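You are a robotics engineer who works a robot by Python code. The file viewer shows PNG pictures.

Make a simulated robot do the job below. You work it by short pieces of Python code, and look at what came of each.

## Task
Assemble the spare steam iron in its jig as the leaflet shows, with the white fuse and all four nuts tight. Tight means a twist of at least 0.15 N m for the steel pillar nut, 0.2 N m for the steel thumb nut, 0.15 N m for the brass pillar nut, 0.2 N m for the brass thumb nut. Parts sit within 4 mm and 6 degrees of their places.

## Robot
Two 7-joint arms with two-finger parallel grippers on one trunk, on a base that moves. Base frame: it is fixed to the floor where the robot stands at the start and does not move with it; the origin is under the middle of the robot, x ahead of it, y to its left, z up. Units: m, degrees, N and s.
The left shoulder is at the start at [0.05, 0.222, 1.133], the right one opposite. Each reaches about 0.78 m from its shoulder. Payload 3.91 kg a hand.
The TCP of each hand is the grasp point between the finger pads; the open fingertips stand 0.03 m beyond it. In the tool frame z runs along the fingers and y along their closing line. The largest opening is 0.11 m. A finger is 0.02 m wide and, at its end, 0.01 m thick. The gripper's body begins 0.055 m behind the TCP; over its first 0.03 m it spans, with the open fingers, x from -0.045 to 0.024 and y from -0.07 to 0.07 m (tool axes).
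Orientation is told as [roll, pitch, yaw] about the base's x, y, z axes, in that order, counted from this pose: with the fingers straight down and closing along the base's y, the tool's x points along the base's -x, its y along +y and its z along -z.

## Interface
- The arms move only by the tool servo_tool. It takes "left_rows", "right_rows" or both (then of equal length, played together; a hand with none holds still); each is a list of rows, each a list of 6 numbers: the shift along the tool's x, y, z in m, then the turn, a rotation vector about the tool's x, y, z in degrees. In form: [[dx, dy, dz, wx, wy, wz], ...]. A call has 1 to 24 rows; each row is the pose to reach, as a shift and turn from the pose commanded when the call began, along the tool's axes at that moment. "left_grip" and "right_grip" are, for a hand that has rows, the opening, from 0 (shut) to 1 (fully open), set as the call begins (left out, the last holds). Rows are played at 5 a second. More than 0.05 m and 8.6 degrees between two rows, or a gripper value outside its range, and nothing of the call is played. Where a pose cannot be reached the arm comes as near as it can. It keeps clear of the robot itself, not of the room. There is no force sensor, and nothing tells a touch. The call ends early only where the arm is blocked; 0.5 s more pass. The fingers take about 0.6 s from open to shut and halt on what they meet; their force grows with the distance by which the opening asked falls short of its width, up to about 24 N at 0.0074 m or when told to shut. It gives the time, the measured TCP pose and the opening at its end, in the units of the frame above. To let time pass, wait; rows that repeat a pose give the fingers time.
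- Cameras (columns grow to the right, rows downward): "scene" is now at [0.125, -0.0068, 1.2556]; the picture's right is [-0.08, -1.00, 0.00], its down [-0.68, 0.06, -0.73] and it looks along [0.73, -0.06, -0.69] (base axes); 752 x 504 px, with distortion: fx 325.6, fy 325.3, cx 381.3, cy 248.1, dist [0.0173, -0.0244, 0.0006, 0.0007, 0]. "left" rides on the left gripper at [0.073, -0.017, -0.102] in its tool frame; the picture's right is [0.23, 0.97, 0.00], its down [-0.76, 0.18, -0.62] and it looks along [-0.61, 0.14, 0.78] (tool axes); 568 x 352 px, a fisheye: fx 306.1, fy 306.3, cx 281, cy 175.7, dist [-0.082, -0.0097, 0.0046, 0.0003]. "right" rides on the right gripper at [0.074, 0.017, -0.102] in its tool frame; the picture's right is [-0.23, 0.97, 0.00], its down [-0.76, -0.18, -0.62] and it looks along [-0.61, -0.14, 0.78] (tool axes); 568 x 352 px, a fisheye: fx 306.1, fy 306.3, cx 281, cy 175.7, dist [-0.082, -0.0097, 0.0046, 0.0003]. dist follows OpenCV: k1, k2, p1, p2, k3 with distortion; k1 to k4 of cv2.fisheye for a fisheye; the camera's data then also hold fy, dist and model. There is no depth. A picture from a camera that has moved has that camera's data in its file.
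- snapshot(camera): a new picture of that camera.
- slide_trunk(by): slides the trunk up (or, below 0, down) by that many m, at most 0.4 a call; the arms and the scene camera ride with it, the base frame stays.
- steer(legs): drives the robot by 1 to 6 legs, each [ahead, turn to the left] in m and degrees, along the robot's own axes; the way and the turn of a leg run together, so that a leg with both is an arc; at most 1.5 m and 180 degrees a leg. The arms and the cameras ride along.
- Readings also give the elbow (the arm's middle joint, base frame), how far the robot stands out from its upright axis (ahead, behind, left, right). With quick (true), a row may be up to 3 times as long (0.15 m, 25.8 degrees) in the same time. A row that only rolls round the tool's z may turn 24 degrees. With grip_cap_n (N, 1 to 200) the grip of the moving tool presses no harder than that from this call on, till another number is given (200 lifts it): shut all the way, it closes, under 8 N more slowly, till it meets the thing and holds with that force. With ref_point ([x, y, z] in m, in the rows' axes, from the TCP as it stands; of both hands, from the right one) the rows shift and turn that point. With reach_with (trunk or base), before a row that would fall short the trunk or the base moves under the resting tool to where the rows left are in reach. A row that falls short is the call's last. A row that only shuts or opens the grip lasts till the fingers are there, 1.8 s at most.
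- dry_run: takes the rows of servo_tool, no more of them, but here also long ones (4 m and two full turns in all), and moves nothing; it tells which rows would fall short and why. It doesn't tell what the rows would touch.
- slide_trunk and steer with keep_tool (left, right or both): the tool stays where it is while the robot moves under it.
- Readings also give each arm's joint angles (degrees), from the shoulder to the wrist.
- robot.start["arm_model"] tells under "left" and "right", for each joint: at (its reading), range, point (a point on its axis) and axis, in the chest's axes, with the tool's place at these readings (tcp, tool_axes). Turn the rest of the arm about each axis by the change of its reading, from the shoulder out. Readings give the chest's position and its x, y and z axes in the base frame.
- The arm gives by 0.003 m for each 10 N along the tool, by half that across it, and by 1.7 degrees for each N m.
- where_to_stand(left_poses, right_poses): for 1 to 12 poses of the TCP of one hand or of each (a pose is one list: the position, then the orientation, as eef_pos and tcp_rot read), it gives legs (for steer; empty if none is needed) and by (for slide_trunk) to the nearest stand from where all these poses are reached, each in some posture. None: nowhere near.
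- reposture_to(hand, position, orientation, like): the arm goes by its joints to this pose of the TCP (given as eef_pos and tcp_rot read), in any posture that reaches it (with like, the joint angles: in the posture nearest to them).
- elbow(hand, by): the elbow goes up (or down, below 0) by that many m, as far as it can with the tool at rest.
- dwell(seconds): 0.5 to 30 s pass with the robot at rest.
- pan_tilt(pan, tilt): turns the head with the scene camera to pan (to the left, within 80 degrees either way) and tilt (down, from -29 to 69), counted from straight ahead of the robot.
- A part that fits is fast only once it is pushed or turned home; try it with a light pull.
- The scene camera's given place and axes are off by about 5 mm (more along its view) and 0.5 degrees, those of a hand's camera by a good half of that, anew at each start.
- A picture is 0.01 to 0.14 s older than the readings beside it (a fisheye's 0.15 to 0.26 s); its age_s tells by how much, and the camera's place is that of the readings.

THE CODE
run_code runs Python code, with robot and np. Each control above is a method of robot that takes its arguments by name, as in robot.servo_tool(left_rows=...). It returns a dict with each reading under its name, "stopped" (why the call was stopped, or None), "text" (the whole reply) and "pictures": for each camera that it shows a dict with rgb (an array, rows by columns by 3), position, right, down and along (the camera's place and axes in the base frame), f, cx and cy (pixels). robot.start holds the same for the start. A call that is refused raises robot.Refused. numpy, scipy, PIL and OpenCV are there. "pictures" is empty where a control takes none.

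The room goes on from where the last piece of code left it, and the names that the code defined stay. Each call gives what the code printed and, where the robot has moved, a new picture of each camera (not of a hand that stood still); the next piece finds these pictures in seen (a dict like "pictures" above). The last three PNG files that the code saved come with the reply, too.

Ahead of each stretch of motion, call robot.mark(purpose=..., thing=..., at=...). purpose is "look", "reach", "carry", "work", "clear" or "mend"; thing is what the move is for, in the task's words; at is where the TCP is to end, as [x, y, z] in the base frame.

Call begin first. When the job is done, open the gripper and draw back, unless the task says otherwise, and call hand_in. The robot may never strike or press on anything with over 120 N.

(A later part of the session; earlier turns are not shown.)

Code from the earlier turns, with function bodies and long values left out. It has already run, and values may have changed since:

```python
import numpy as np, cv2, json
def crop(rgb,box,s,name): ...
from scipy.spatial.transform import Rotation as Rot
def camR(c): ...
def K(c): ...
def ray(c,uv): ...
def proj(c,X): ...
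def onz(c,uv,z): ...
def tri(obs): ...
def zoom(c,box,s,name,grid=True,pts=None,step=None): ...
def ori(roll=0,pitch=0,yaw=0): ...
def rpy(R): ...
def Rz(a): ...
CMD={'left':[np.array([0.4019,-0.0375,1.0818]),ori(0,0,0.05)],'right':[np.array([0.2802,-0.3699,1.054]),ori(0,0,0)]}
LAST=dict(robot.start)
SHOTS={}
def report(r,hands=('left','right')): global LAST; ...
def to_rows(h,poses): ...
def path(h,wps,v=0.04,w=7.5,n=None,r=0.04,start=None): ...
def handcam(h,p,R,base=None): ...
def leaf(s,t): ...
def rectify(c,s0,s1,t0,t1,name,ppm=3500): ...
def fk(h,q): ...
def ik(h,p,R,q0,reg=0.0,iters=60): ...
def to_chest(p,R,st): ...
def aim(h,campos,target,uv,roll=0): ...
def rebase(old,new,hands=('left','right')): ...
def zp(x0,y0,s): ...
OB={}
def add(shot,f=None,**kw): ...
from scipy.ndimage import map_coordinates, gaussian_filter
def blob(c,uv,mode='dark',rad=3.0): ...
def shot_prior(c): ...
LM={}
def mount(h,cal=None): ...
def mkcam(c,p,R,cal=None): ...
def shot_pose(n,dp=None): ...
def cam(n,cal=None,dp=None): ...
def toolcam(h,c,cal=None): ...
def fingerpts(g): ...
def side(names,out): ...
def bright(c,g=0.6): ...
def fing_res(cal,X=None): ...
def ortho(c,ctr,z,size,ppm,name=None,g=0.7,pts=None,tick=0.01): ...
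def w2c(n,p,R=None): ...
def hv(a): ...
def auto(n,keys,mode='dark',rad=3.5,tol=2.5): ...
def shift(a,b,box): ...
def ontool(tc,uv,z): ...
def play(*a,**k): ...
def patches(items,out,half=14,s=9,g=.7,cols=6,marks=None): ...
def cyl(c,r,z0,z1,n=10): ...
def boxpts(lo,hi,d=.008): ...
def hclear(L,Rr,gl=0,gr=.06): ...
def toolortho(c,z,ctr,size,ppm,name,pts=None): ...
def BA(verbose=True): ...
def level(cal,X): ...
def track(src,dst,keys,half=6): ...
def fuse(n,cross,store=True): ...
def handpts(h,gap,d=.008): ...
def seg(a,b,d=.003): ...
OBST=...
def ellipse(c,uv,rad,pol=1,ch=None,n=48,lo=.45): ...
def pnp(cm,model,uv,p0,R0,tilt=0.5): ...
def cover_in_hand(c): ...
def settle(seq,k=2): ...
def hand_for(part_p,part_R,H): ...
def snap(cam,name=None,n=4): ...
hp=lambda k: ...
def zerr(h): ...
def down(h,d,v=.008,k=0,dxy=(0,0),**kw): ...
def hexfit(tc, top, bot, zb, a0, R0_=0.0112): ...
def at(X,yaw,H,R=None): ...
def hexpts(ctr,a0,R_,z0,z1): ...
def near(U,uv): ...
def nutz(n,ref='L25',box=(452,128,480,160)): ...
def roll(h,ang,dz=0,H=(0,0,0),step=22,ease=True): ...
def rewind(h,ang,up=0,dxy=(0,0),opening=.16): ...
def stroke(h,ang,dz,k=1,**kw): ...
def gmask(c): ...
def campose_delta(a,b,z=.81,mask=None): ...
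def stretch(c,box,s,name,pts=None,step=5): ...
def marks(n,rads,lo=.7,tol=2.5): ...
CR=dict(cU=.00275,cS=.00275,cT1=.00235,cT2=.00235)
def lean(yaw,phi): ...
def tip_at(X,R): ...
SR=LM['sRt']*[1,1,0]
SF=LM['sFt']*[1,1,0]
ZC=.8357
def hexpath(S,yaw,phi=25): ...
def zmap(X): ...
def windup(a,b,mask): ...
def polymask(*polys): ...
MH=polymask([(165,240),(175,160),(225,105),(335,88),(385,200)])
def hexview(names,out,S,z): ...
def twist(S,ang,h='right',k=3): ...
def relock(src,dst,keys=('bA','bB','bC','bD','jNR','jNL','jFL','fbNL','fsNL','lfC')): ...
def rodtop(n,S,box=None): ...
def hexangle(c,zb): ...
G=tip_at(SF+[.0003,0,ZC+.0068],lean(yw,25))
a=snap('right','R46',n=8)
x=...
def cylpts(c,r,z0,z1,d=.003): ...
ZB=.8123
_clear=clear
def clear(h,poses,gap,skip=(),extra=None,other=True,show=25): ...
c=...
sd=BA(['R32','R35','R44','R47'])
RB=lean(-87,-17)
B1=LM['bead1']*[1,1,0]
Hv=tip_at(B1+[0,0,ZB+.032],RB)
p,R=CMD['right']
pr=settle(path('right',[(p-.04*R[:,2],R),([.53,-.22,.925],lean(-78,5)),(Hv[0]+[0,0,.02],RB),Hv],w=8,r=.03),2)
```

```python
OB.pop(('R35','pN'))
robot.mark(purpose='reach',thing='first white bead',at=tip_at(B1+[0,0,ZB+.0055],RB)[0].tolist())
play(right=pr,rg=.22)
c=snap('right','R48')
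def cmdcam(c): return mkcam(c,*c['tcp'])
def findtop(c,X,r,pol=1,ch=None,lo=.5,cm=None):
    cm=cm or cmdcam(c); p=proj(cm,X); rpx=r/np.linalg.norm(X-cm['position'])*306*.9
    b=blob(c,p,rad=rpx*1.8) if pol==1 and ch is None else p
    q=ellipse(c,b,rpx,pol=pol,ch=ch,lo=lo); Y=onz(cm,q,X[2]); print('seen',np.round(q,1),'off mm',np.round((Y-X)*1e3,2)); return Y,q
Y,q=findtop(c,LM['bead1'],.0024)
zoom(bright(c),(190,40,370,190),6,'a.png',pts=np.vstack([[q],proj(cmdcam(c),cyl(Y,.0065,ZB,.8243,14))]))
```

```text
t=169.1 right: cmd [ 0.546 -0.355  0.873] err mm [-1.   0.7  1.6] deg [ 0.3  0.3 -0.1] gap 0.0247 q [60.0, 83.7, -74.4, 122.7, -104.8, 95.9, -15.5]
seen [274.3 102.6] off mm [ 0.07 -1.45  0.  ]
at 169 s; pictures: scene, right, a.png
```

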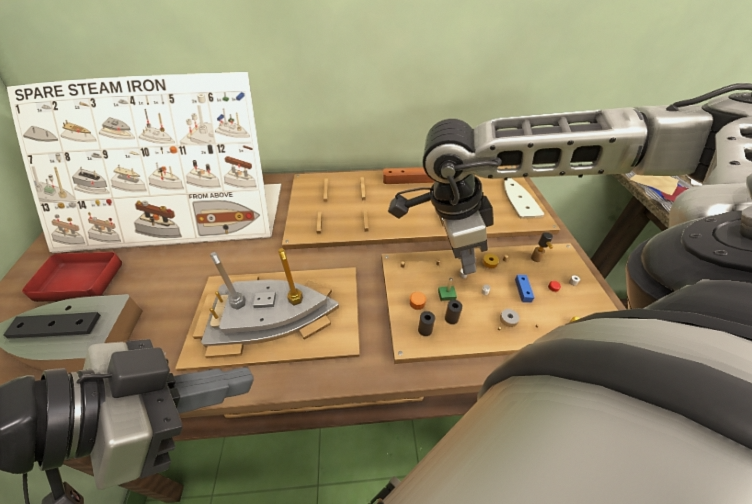

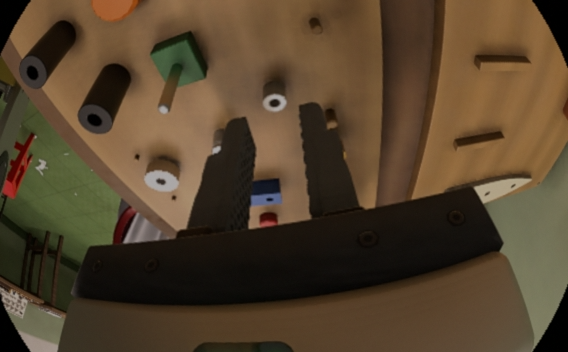

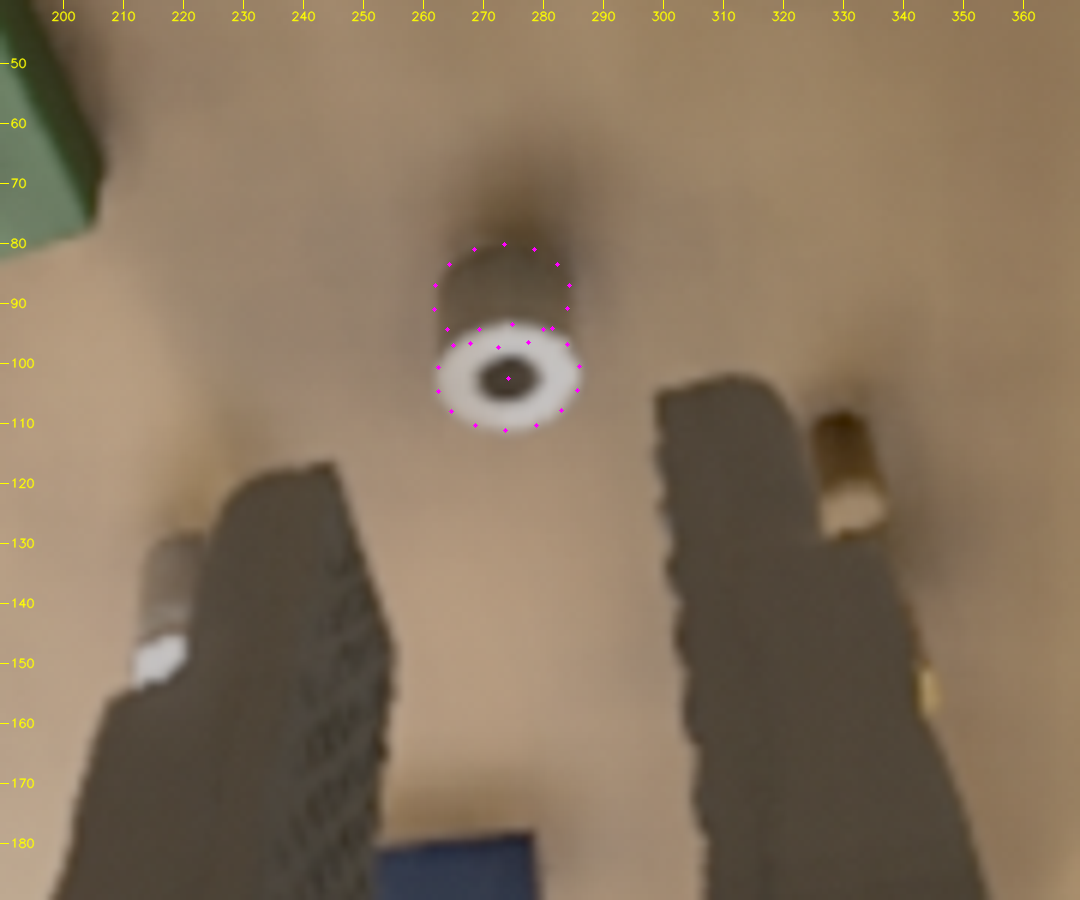

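```python
OB[('R48','bead1')]=q; auto('R48',['spA','spB'],rad=9,tol=5);auto('R48',['thS','tpF','tpM'],rad=4,tol=4)
OB[('R48','tsT')]=ellipse(c,(164,109),4.5,pol=-1); print(OB[('R48','tsT')]-proj(cam('R48'),LM['tsT']))
OB[('R48','bl1')]=blob(c,(269,199),rad=4);print(OB[('R48','bl1')]-proj(cam('R48'),LM['bl1']))
SHOTS['R48']['sig']=[1]*3+[.2]*3
sd=BA(['R48']); print(LM['bead1'],LM['tsT'],(shot_pose('R48')[0]-CMD['right'][0])*1e3,Rot.from_matrix(shot_pose('R48')[1]@CMD['right'][1].T).as_rotvec(degrees=True))
print(LAST['chest position'])
```

```text
spA [31.6 70.2] [0.4 2.1]
spB [ 93.8 117.3] [0.2 2.2]
thS [161.3 179.4] [-0.6  1.8]
tpF [512.6 183.8] [0.1 1.6]
tpM [487.1 191.5] [-0.4  1.9]
[0.163  3.5211]
[-0.8708  2.2435]
left [ 2.92 -2.81 -6.09 -0.2  -0.08 -0.45] +- [0.29 0.27 0.29 0.06 0.06 0.06]
right [-1.77  1.67  0.46 -0.29 -0.1  -0.17] +- [0.21 0.18 0.24 0.05 0.06 0.05]
scene [-1.49  1.05 -4.81 -0.11  0.38 -0.35] +- [0.67 0.69 0.58 0.08 0.08 0.07]
R48 [ 0.45  0.95 -0.68  0.12  0.06  0.04] rms 0.18 []
[ 0.5463 -0.3637  0.8244] [ 0.5035 -0.3272  0.8555] [ 0.0608  1.2181 -0.0323] [ 0.2897  0.2414 -0.0098]
[0.0685, -0.2252, 1.1321]
at 169 s; pictures: none, as the robot has not moved
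```

```python
G=tip_at(B1+[0,-.001,ZB+.0058],RB)
play(right=path('right',[G],v=.012))
c=snap('right','R49'); Y,q=findtop(c,LM['bead1'],.0024)
if np.linalg.norm(Y-LM['bead1'])<.004:
    play(right=[G],rg=0); c=snap('right','R50'); Y,q=findtop(c,LM['bead1'],.0024)
zoom(bright(c),(230,90,320,170),10,'a.png',pts=np.vstack([[q],proj(cmdcam(c),cyl(Y,.0065,ZB,.8243,14))]))
```

```text
t=170.2 right: cmd [ 0.546  -0.356   0.8468] err mm [-0.2 -0.5 -0.6] deg [ 0.3  0.3 -0.1] gap 0.0247 q [56.9, 82.5, -76.5, 121.0, -108.0, 91.9, -15.0]
seen [276.7 132.4] off mm [0.62 1.79 0.  ]
t=170.8 right: cmd [ 0.546  -0.356   0.8468] err mm [-0.2 -0.7 -0.6] deg [ 0.3  0.2 -0.1] gap 0.0115 q [56.9, 82.5, -76.5, 121.0, -108.0, 91.9, -15.0]
seen [276.3 137.9] off mm [-0.26 -2.    0.  ]
at 171 s; pictures: scene, right, a.png
```

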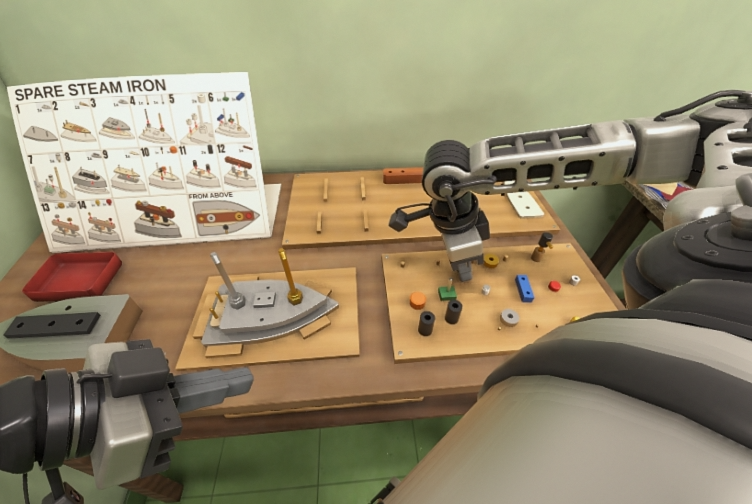

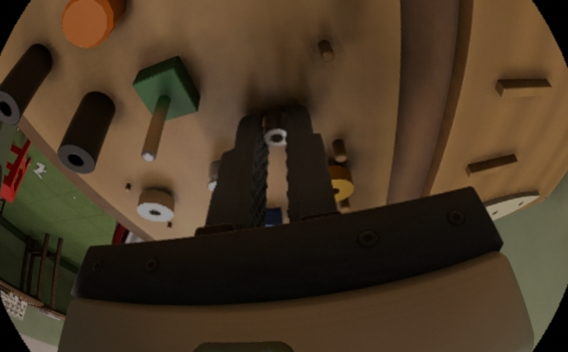

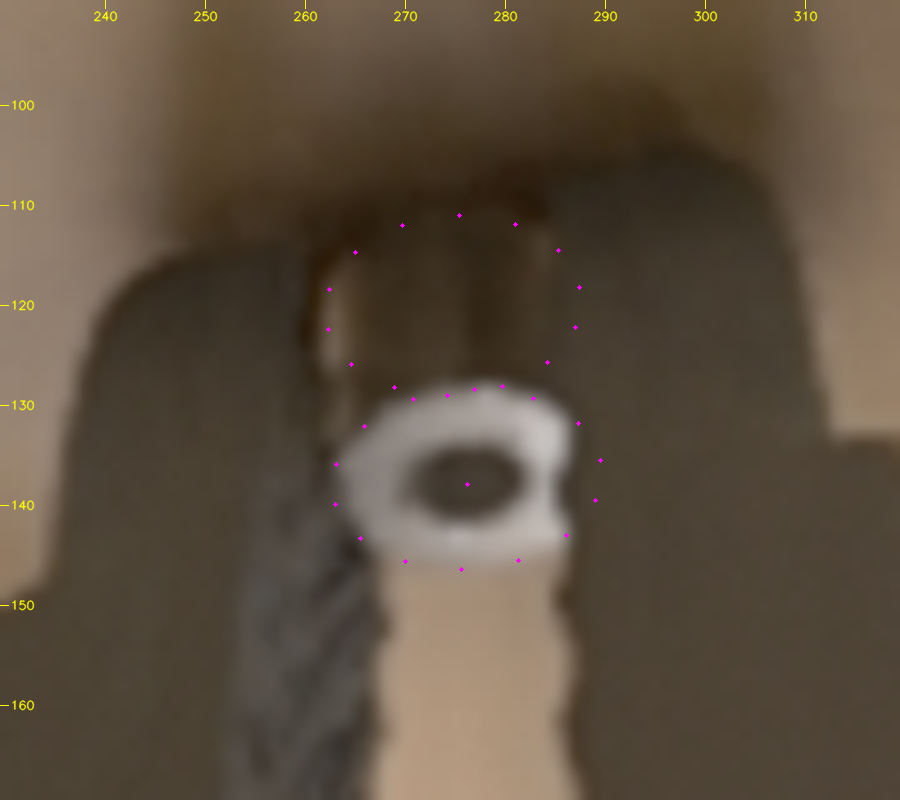

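```python
def locate(n,spec,quiet=False):
    """spec: landmark -> (radius m, polarity); finds them near their predictions and refits the pose of shot n"""
    c=SHOTS[n]; out=[]
    for k,(r,pol) in spec.items():
        cm=cam(n); p=proj(cm,LM[k])
        if not(6<p[0]<562 and 5<p[1]<235): continue
        rpx=r/np.linalg.norm(LM[k]-cm['position'])*306*.9
        q=blob(c,p,'screw',rpx*1.7) if pol==0 else ellipse(c,blob(c,p,rad=rpx*1.8) if pol==1 else p,rpx,pol=pol,ch=(0,0,1) if k in('pN','pF') else None,lo=.5)
        out.append((k,np.round(q-p,1).tolist()))
        if np.linalg.norm(q-p)<5: OB[(n,k)]=q
    if not quiet: print(out)
    return fuse(n,[])
HP=[.7]*3+[.15]*3
NB=dict(spA=(.0045,1),spB=(.0045,1),thS=(.0033,1),tsT=(.0027,-1))
pe,Re=locate('R50',NB); print('hand off',(pe-CMD['right'][0])*1e3)
Y=onz(cam('R50'),q,.8243); HB=Re.T@(Y-[0,0,.012]-pe); print(Y,HB*1e3)
OBST.pop('bead1')
def carry(T_,top=.99,up=.04,via=None,h='right',k=2,v=.045):
    p,R=CMD[h]; mid=Rot.from_matrix(R.T@T_[1]).as_rotvec()
    Rm=lambda s:R@Rot.from_rotvec(mid*s).as_matrix()
    d=T_[0]-p
    w=[(p+[0,0,up],R)]+(via or [(np.r_[(p+d*.45)[:2],top],Rm(.5)),(np.r_[(T_[0]-d*.06)[:2],top],Rm(.95))])+[(np.r_[T_[0][:2],min(top-.01,T_[0][2]+.05)],T_[1]),T_]
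    return settle(path(h,w,v=v,w=8.2,r=.035),k)
T_=at(LM['pF']+[0,0,.003],0,HB,RB)
pr=carry(T_,top=1.0); clear('right',pr,.012); r=play(right=pr,dry=True)
```

```text
[('spB', [0.8, 1.5]), ('thS', [0.1, 1.1]), ('tsT', [1.3, -0.0])]
R50 dp [-0.35  0.29 -0.1   0.07 -0.15 -0.01] res [-0.3 -1.4  0.8 -0.7 -0.4  1.4]
hand off [-0.4231  0.0025 -0.3339]
[ 0.5457 -0.3653  0.8243] [ 0.8913 -0.3633 35.4009]
clearance mm,row {'pillarS': (7, 11), 'pillarB': (23, 8), 'fuse': (23, 0), 'tstat': (20, 0)}
17 rows; every row is in reach
at 171 s; pictures: scene
```

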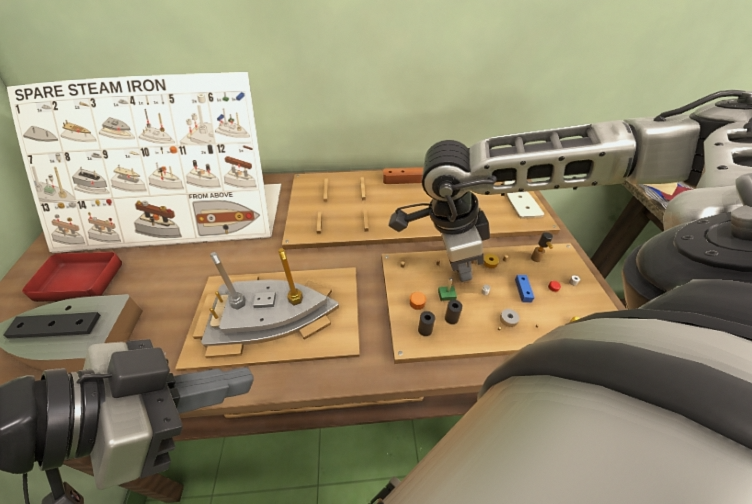

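```python
VIA=lambda T_:[([.56,-.2,.985],T_[1]),([T_[0][0]+.03,T_[0][1]+.02,.99],T_[1])]
pr=carry(T_,top=.97,via=VIA(T_)); m=clear('right',pr,.012); r=play(right=pr,dry=True)
if m>=10 and 'every row' in r['text']:
    robot.mark(purpose='carry',thing='first white bead',at=(T_[0]-[0,0,.0275]).tolist())
    play(right=pr)
    c=snap('right','R51');l=snap('left','L51'); relock('L39','L51',('bA','bB','bC','bD','jNR','jNL'))
    pe,Re=shot_pose('R51'); bp=cyl(pe+Re@HB,.0065,(pe+Re@HB)[2],(pe+Re@HB)[2]+.012,12)
    zoom(bright(c),(170,0,420,200),5,'a.png',pts=proj(cam('R51'),np.vstack([bp,cyl(LM['pF'],.002,.8237,.8484,6),cyl(LM['pN'],.002,.8237,.8484,6),[LM[k] for k in['bA','bB','jNL','jFL']]])))
    zoom(l,(465,110,535,190),11,'b.png',pts=proj(cam('L51'),np.vstack([bp,[LM['pF'],LM['pN']],fingerpts(.012)@Re.T+pe])))
```

```text
clearance mm,row {'pillarS': (13, 15), 'fuse': (23, 0), 'tstat': (20, 0)}
18 rows; every row is in reach
t=174.5 right: cmd [0.4932 0.0468 0.8856] err mm [0.4 0.8 0.9] deg [ 0.3  0.3 -0.1] gap 0.0115 q [90.6, 2.4, -104.8, 56.4, -81.6, 94.8, -2.1]
at 175 s; pictures: scene, right, a.png, b.png
```

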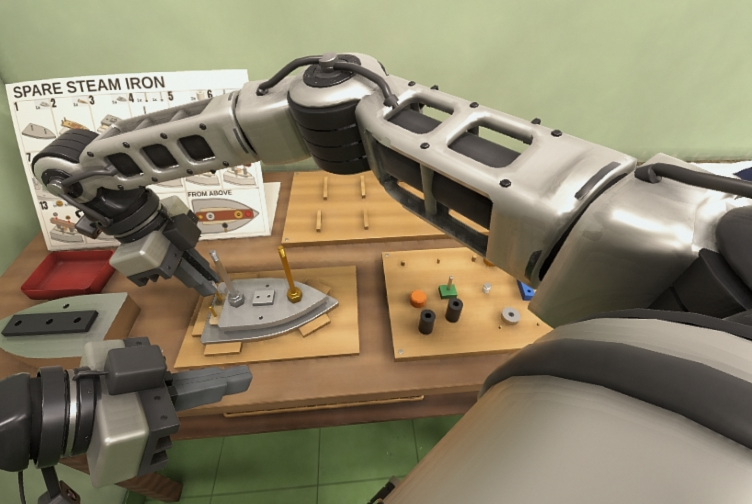

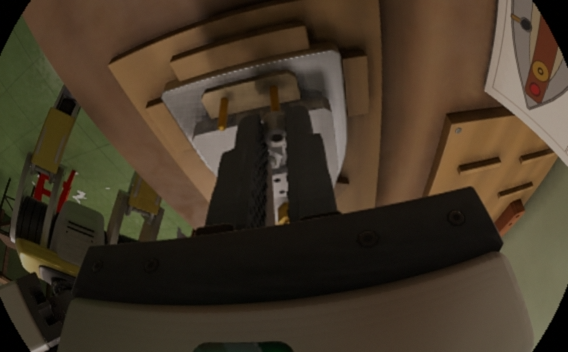

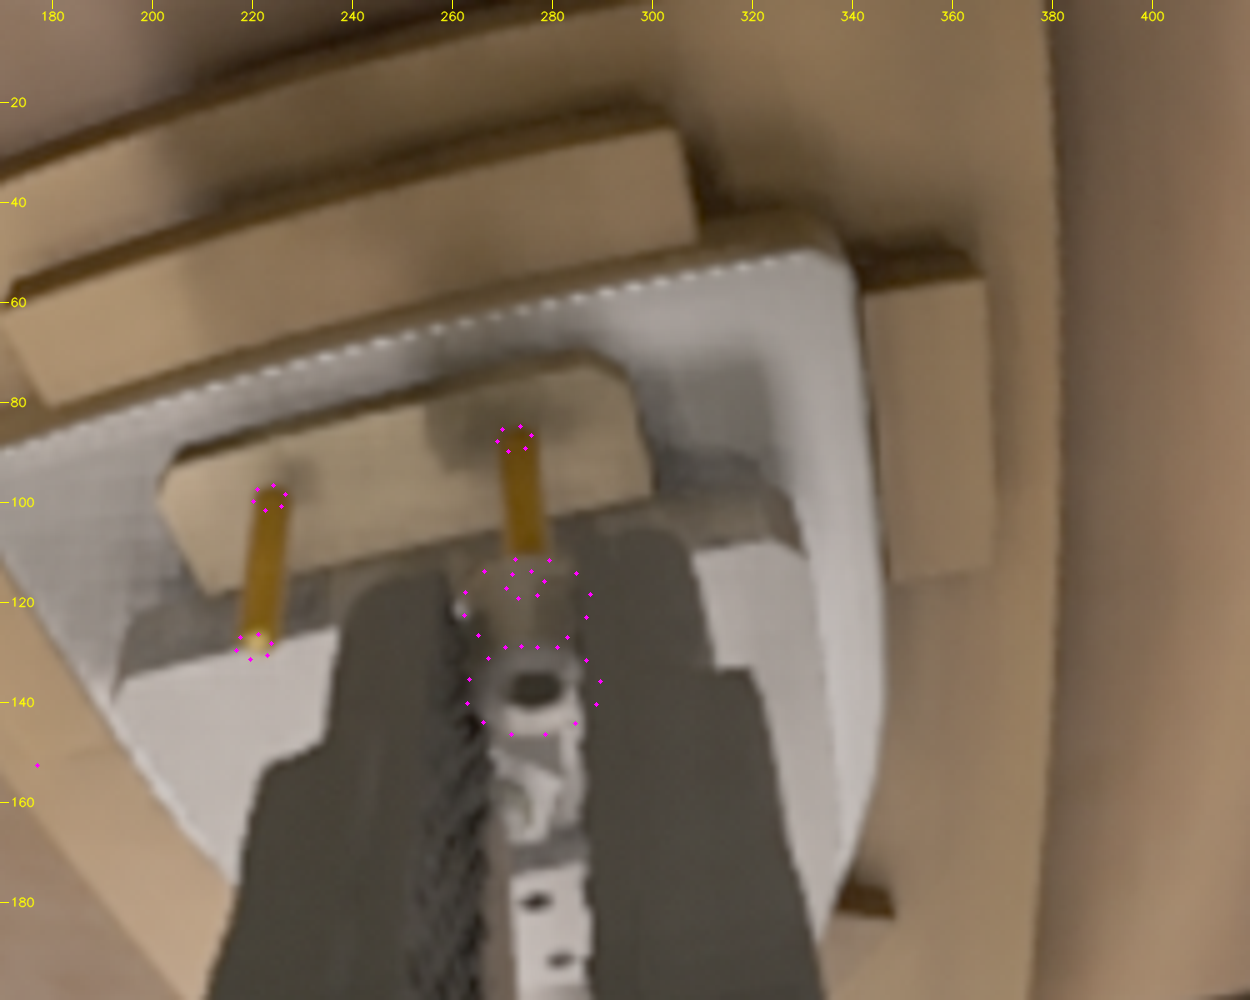

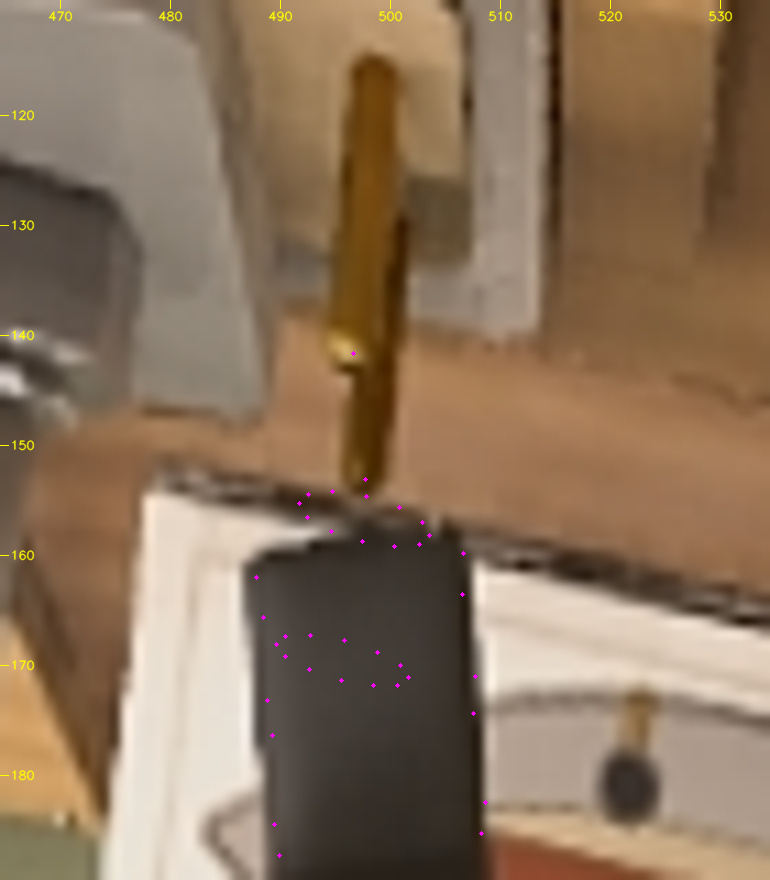

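```python
def inhand_move(a,b,box):
    try: return np.round(shift(SHOTS[a],SHOTS[b],box),2)
    except cv2.error: return np.array([9.,9.])
down('right',.009,v=.004,dxy=(.0003,-.0005),k=1)
c=snap('right','R52'); q2=ellipse(c,q,4.8,lo=.5); print(q2-q)
if zerr('right')<2.5 and np.linalg.norm(q2-q)<2:
    down('right',.0198,v=.007,k=2); c=snap('right','R53')
l=snap('left','L53')
zoom(bright(c),(200,70,330,170),6,'t1.jpg');zoom(l,(470,100,530,170),8.5,'t2.jpg');side(['t1.jpg','t2.jpg'],'a.png')
```

```text
t=175.6 right: cmd [0.4935 0.0463 0.8766] err mm [0.9 0.1 6.1] deg [ 0.2 -0.2 -0. ] gap 0.0115 q [90.1, 2.2, -105.1, 56.0, -82.0, 94.4, -2.2]
[ 0.5594 -0.1202]
at 176 s; pictures: scene, right, a.png
```

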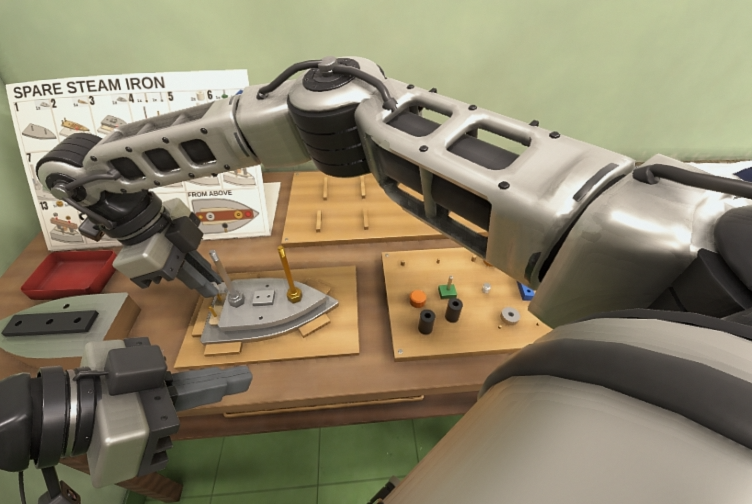

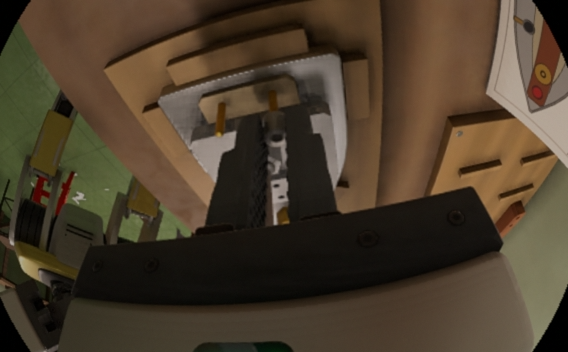

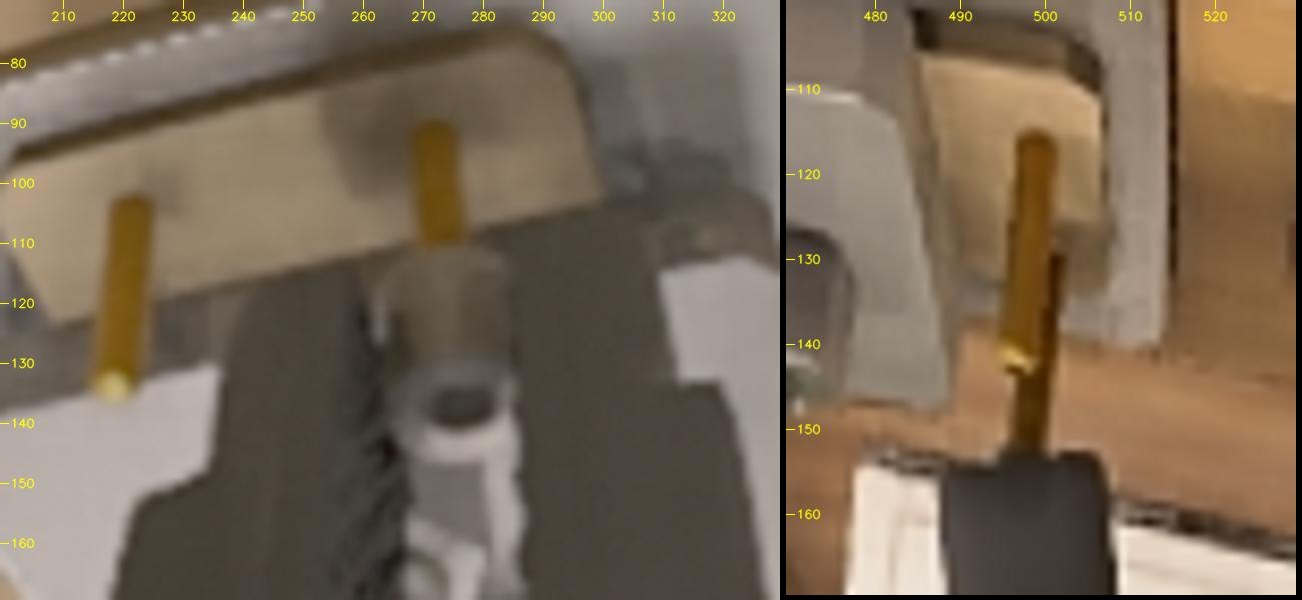

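```python
robot.mark(purpose='mend',thing='first white bead',at=(CMD['right'][0]+[0,0,.007]).tolist())
p,R=CMD['right']
play(right=[(p+[0,0,.005],R),(p+[-.0004,0,.0073],R)]+[(p+[-.0004,0,.0073],R)]*3)
c=snap('right','R54');l=snap('left','L54'); relock('L39','L54',('bA','bB','bC','bD','jNR','jNL'))
def rodline(c,cm,S,z0,z1,r,ch=(1,0,-1),n=12):
    """sideways pixel offset of an upright rod from its predicted line"""
    g=c['f32']@np.array(ch,np.float32); U=proj(cm,np.array([[S[0],S[1],z] for z in np.linspace(z0,z1,n)]))
    t=U[-1]-U[0];t/=np.linalg.norm(t);nn=np.array([t[1],-t[0]]); nn*=np.sign(nn[0])
    rp=r/np.linalg.norm(np.array([S[0],S[1],z0])-cm['position'])*306; o=np.arange(-rp-4,rp+4,.05)
    v=np.mean([map_coordinates(g,[u[1]+o*nn[1],u[0]+o*nn[0]],order=3) for u in U],0); d=np.abs(np.gradient(v))
    a=o[o<-rp*.3][d[o<-rp*.3].argmax()];b=o[o>rp*.3][d[o>rp*.3].argmax()]
    return round((a+b)/2,2),round((b-a)/rp*r*1e3,2),nn
for n in['R51','R52','R54']:
    for k in['pN','pF']: print(n,k,rodline(SHOTS[n],cmdcam(SHOTS[n]),LM[k],.828,.838,.002,ch=(0,0,1))[:2])
    print(ellipse(SHOTS[n],(218.5,133) if n!='R51' else (220.5,128),3.3,pol=-1,ch=(0,0,1))-proj(cmdcam(SHOTS[n]),LM['pN']))
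pe,Re=CMD['right']; bp=cyl(pe+Re@HB,.006,(pe+Re@HB)[2],(pe+Re@HB)[2]+.012,12)
stretch(c,(250,80,300,152),12,'t1.jpg',pts=proj(cmdcam(c),np.vstack([bp,cyl(LM['pF'],.002,.8237,.8484,6)])))
zoom(l,(475,125,520,185),14,'t2.jpg',pts=proj(cam('L54'),np.vstack([bp,[LM['pF'],LM['pN']]])));side(['t1.jpg','t2.jpg'],'a.png')
```

```text
t=176.7 right: cmd [0.4931 0.0463 0.8839] err mm [0.2 0.2 2.6] deg [ 0.2  0.2 -0.1] gap 0.0115 q [90.5, 2.5, -104.8, 56.5, -81.8, 94.7, -2.0]
R51 pN (np.float64(0.85), np.float64(4.53))
R51 pF (np.float64(0.91), np.float64(4.52))
[1.0984 1.9317]
R52 pN (np.float64(0.02), np.float64(4.02))
R52 pF (np.float64(0.01), np.float64(4.55))
[ 0.5951 -7.4181]
R54 pN (np.float64(0.85), np.float64(4.46))
R54 pF (np.float64(0.95), np.float64(4.45))
[-0.8878  2.5295]
at 177 s; pictures: scene, right, a.png
```

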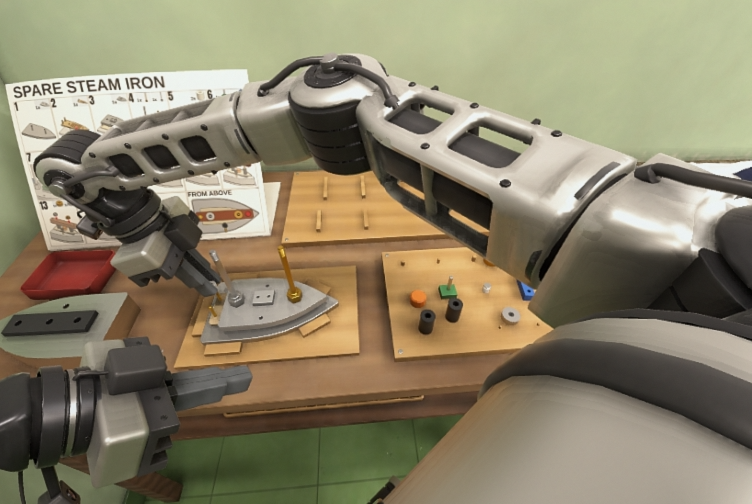

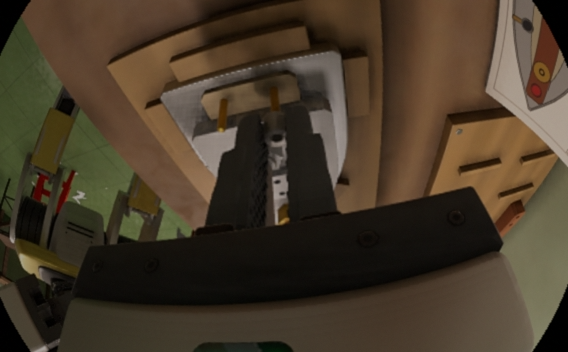

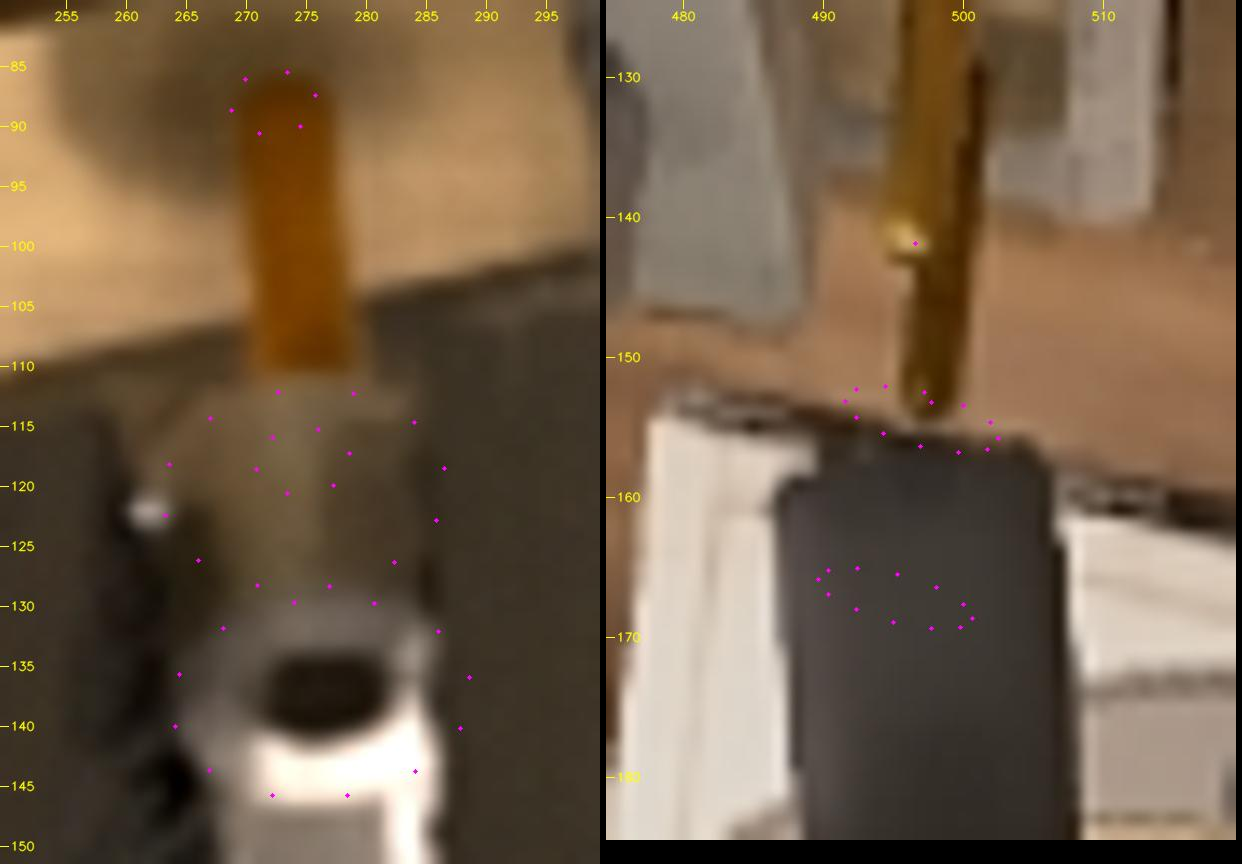

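```python
for j,n in enumerate(['L47','L51','L54']):
    stretch(SHOTS[n],(480,142,514,172),15,f't{j}.jpg')
side([f't{j}.jpg' for j in range(3)],'a.png')
for j,n in enumerate(['R50','R51','R54']):
    stretch(SHOTS[n],(256,100,296,152),12,f't{j}.jpg')
side([f't{j}.jpg' for j in range(3)],'b.png')
```

```text
at 177 s; pictures: a.png, b.png
```

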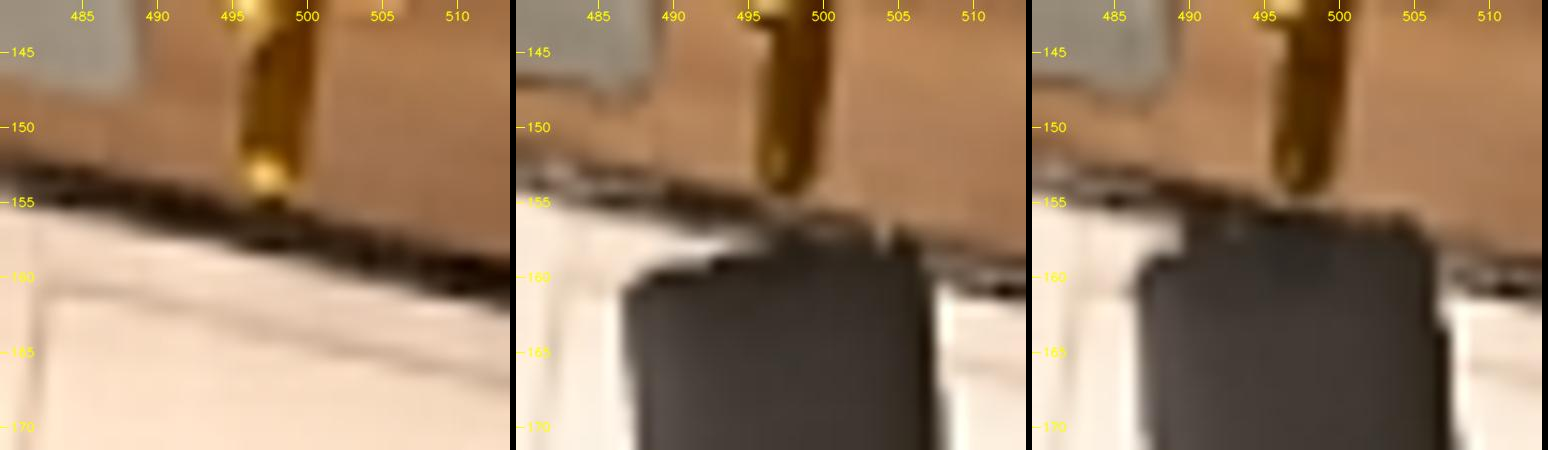

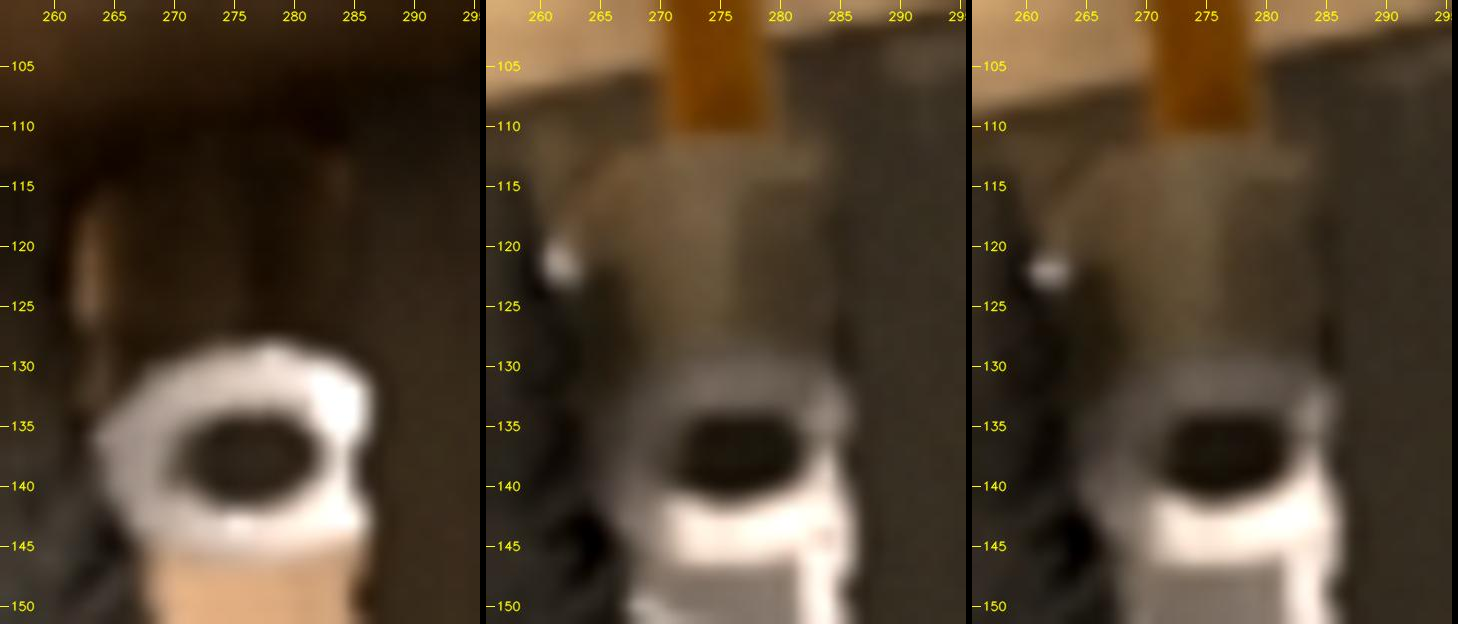

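```python
for j,n in enumerate(['R52','R54']):
    zoom(bright(SHOTS[n]),(90,0,500,215),3.8,'ab'[j]+'.png',pts=proj(cam(n),[LM[k] for k in['pN','bA','bB','jNL','jFL','lfC','fbNL','fsNL','cT1','cT2']]))
```

```text
at 177 s; pictures: a.png, b.png
```

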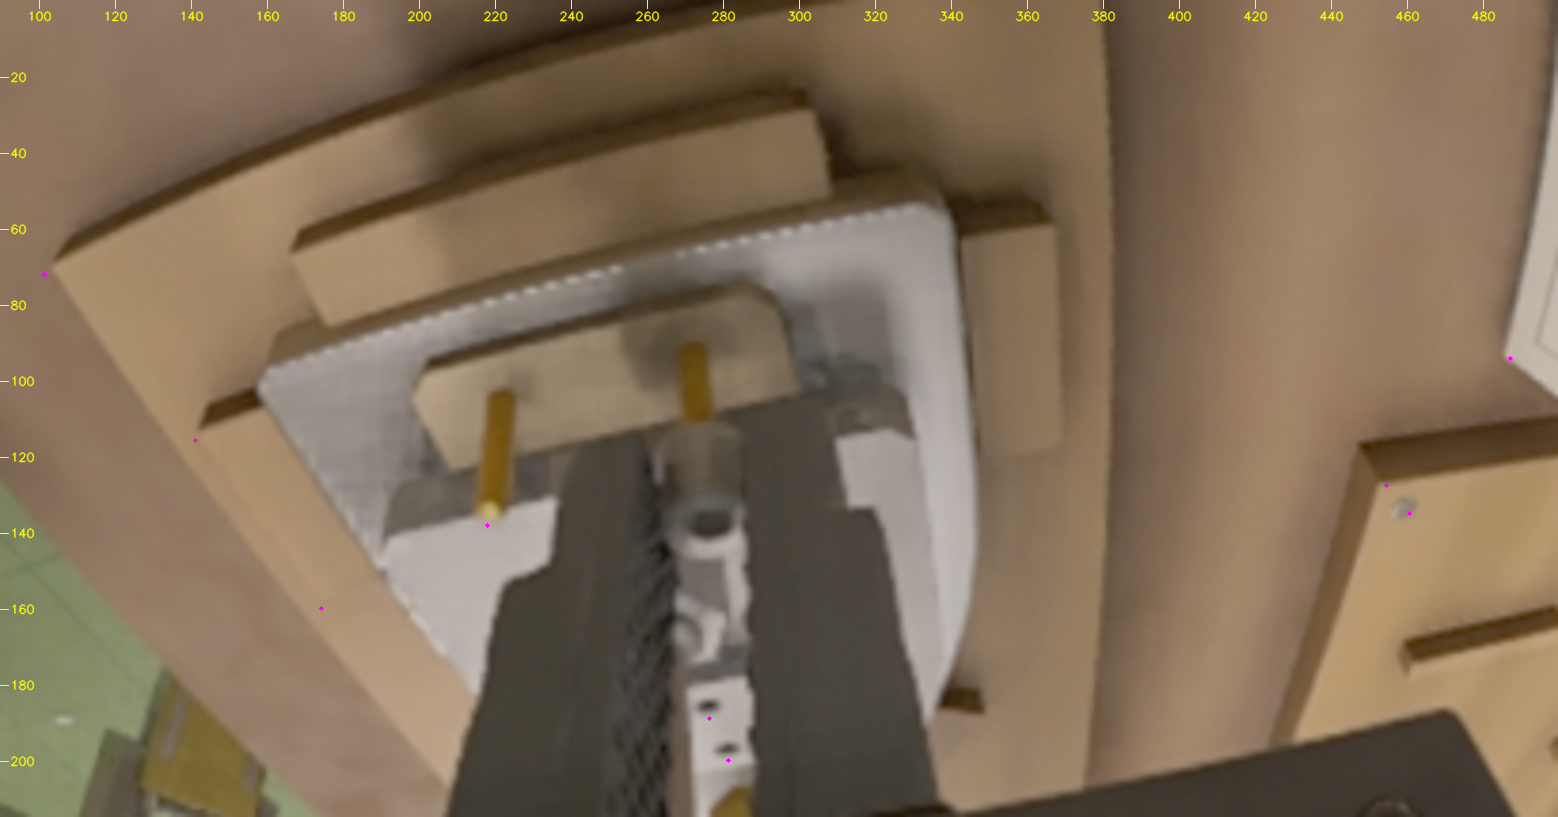

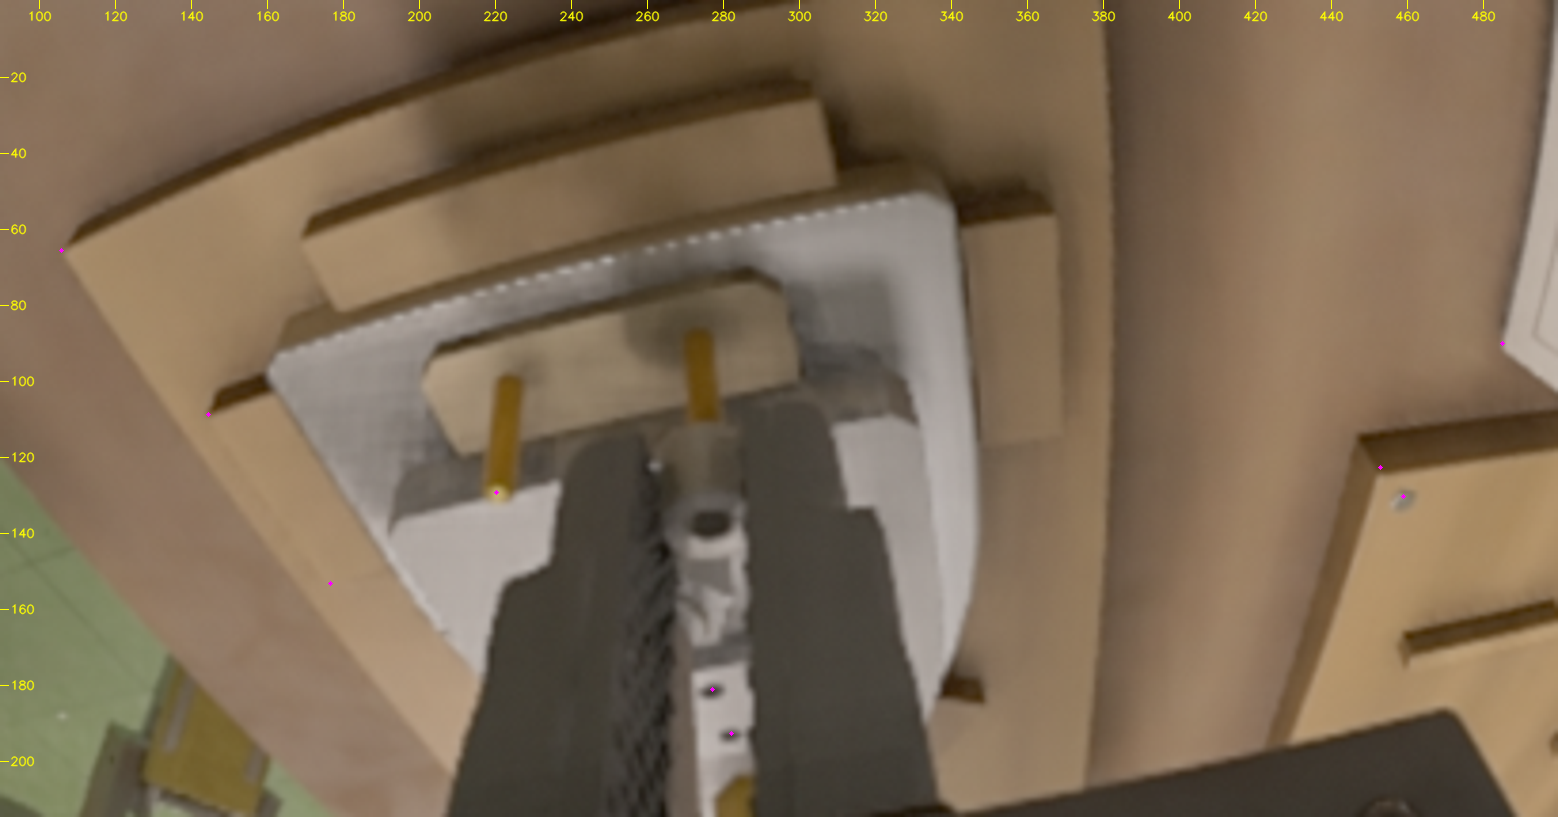

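```python
f=zp(90,0,3.8)
add('R52',f,pN=(490,512),jNL=(53,264),bB=(200,431),lfC=(1505,358),fbNL=(1380,483),cT1=(709,706),cT2=(727,749),fsNL=(1404,508))
add('R54',f,pN=(499,494),jNL=(65,251),bB=(209,415),lfC=(1502,349),fbNL=(1378,475),cT1=(712,691),cT2=(730,735),fsNL=(1402,500))
HP=[3]*3+[.4]*3
for n in['R52','R54']:
    c=SHOTS[n]
    for k in['cT1','cT2']: OB[(n,k)]=blob(c,OB[(n,k)],rad=4)
    pe,Re=fuse(n,[]); print(n,'hand-cmd',np.round((pe-c['tcp'][0])*1e3,2),Rot.from_matrix(Re@c['tcp'][1].T).as_rotvec(degrees=True))
    print(' pin line',rodline(c,cam(n),LM['pF'],.826,.836,.002,ch=(0,0,1))[:2])
    qq=ellipse(c,q,4.8,lo=.5); print(' hole',qq,' bead bottom by HB',np.round((pe+Re@HB-LM['pF'])*1e3,2),' top hole at contact height',np.round((onz(cam(n),qq,.8604)-LM['pF'])*1e3,2))
HP=[.7]*3+[.15]*3
```

```text
R52 dp [ 0.06  0.7   2.72 -0.05  0.2   0.2 ] res [ 0.2  0.4 -0.1  0.   0.4 -0.7 -0.3 -0.8  0.4 -0.8 -0.   0.4 -0.5  0.3 -0.   1. ]
R52 hand-cmd [0.43 0.75 5.17] [0.0749 0.0949 0.1794]
 pin line (np.float64(0.46), np.float64(4.69))
 hole [276.8561 137.783 ]  bead bottom by HB [ 0.7   0.29 -0.84]  top hole at contact height [ 1.1   1.23 11.95]
R54 dp [-0.19  0.64  0.05  0.08  0.08  0.28] res [-0.3  0.4 -0.2 -0.4  0.7  0.1 -0.4  0.   0.5 -1.2  0.   0.3 -0.2 -0.1  0.1  0.7]
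R54 hand-cmd [-0.11  0.73  1.11] [0.1972 0.1994 0.25  ]
 pin line (np.float64(0.29), np.float64(4.56))
 hole [276.696  137.8154]  bead bottom by HB [-0.29  0.34  2.37]  top hole at contact height [-0.36 -2.3  11.95]
at 177 s; pictures: none, as the robot has not moved
```

```python
robot.mark(purpose='carry',thing='first white bead',at=(CMD['right'][0]-[0,0,.027]).tolist())
down('right',.0045,v=.002,dxy=(.0002,-.0004),k=2)
c=snap('right','R55'); track('R54','R55',['pN','jNL','bB','lfC','fbNL','cT1','cT2','fsNL'])
HP=[3]*3+[.4]*3; pe,Re=fuse('R55',[]); HP=[.7]*3+[.15]*3
print('hand-cmd',np.round((pe-c['tcp'][0])*1e3,2),'bead bottom',np.round((pe+Re@HB-LM['pF'])*1e3,2),ellipse(c,q,4.8,lo=.5))
```

```text
t=178.0 right: cmd [0.4933 0.0459 0.8794] err mm [0.2 0.2 1.2] deg [ 0.2  0.2 -0.1] gap 0.0115 q [90.0, 2.5, -105.0, 56.6, -82.0, 94.2, -2.0]
lost cT2 0.84
lost fsNL 0.87
R55 dp [-0.22 -0.1   0.27  0.08  0.07  0.28] res [-0.5  0.6 -0.  -0.6  0.7  0.1 -0.6  0.3  0.7 -1.  -0.1  0.4]
hand-cmd [-0.13 -0.01  0.77] bead bottom [-0.11 -0.79 -2.46] [276.7097 137.812 ]
at 178 s; pictures: scene, right
```

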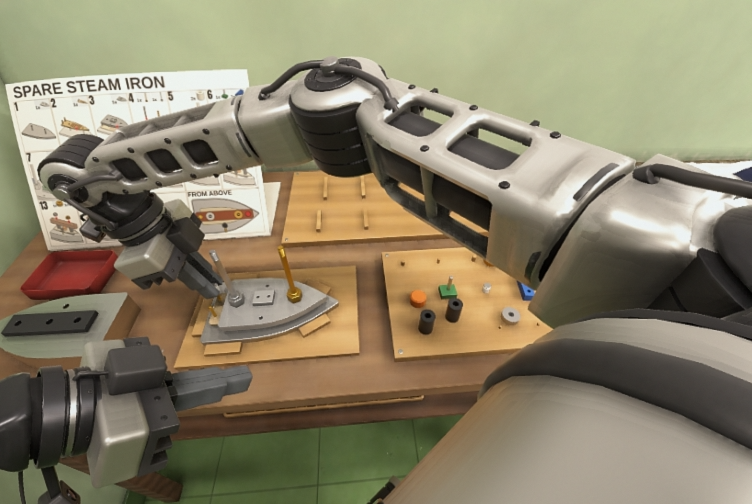

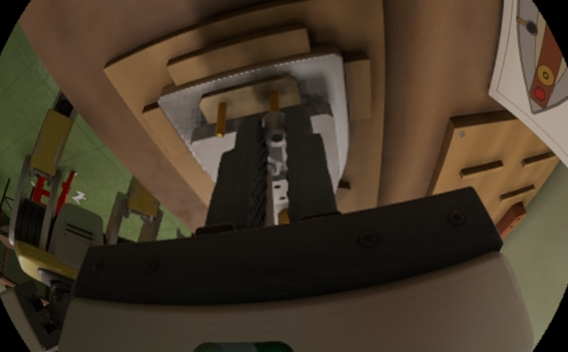

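```python
down('right',.005,v=.005)
if zerr('right')<3: down('right',.0195,v=.007,k=2)
c=snap('right','R56');l=snap('left','L56')
zoom(bright(c),(200,70,330,190),5,'t1.jpg');zoom(l,(470,95,530,165),8.5,'t2.jpg');side(['t1.jpg','t2.jpg'],'a.png')
```

```text
t=178.9 right: cmd [0.4933 0.0459 0.8744] err mm [ 0.6 -0.4  0.1] deg [0.1 0.2 0. ] gap 0.0115 q [89.4, 2.2, -105.3, 55.9, -82.2, 93.9, -2.3]
t=180.1 right: cmd [0.4933 0.0459 0.8549] err mm [ 0.9 -0.1  2.2] deg [0.1 0.1 0.1] gap 0.0115 q [87.5, 1.6, -106.1, 54.4, -83.2, 92.4, -2.7]
at 180 s; pictures: scene, right, a.png
```

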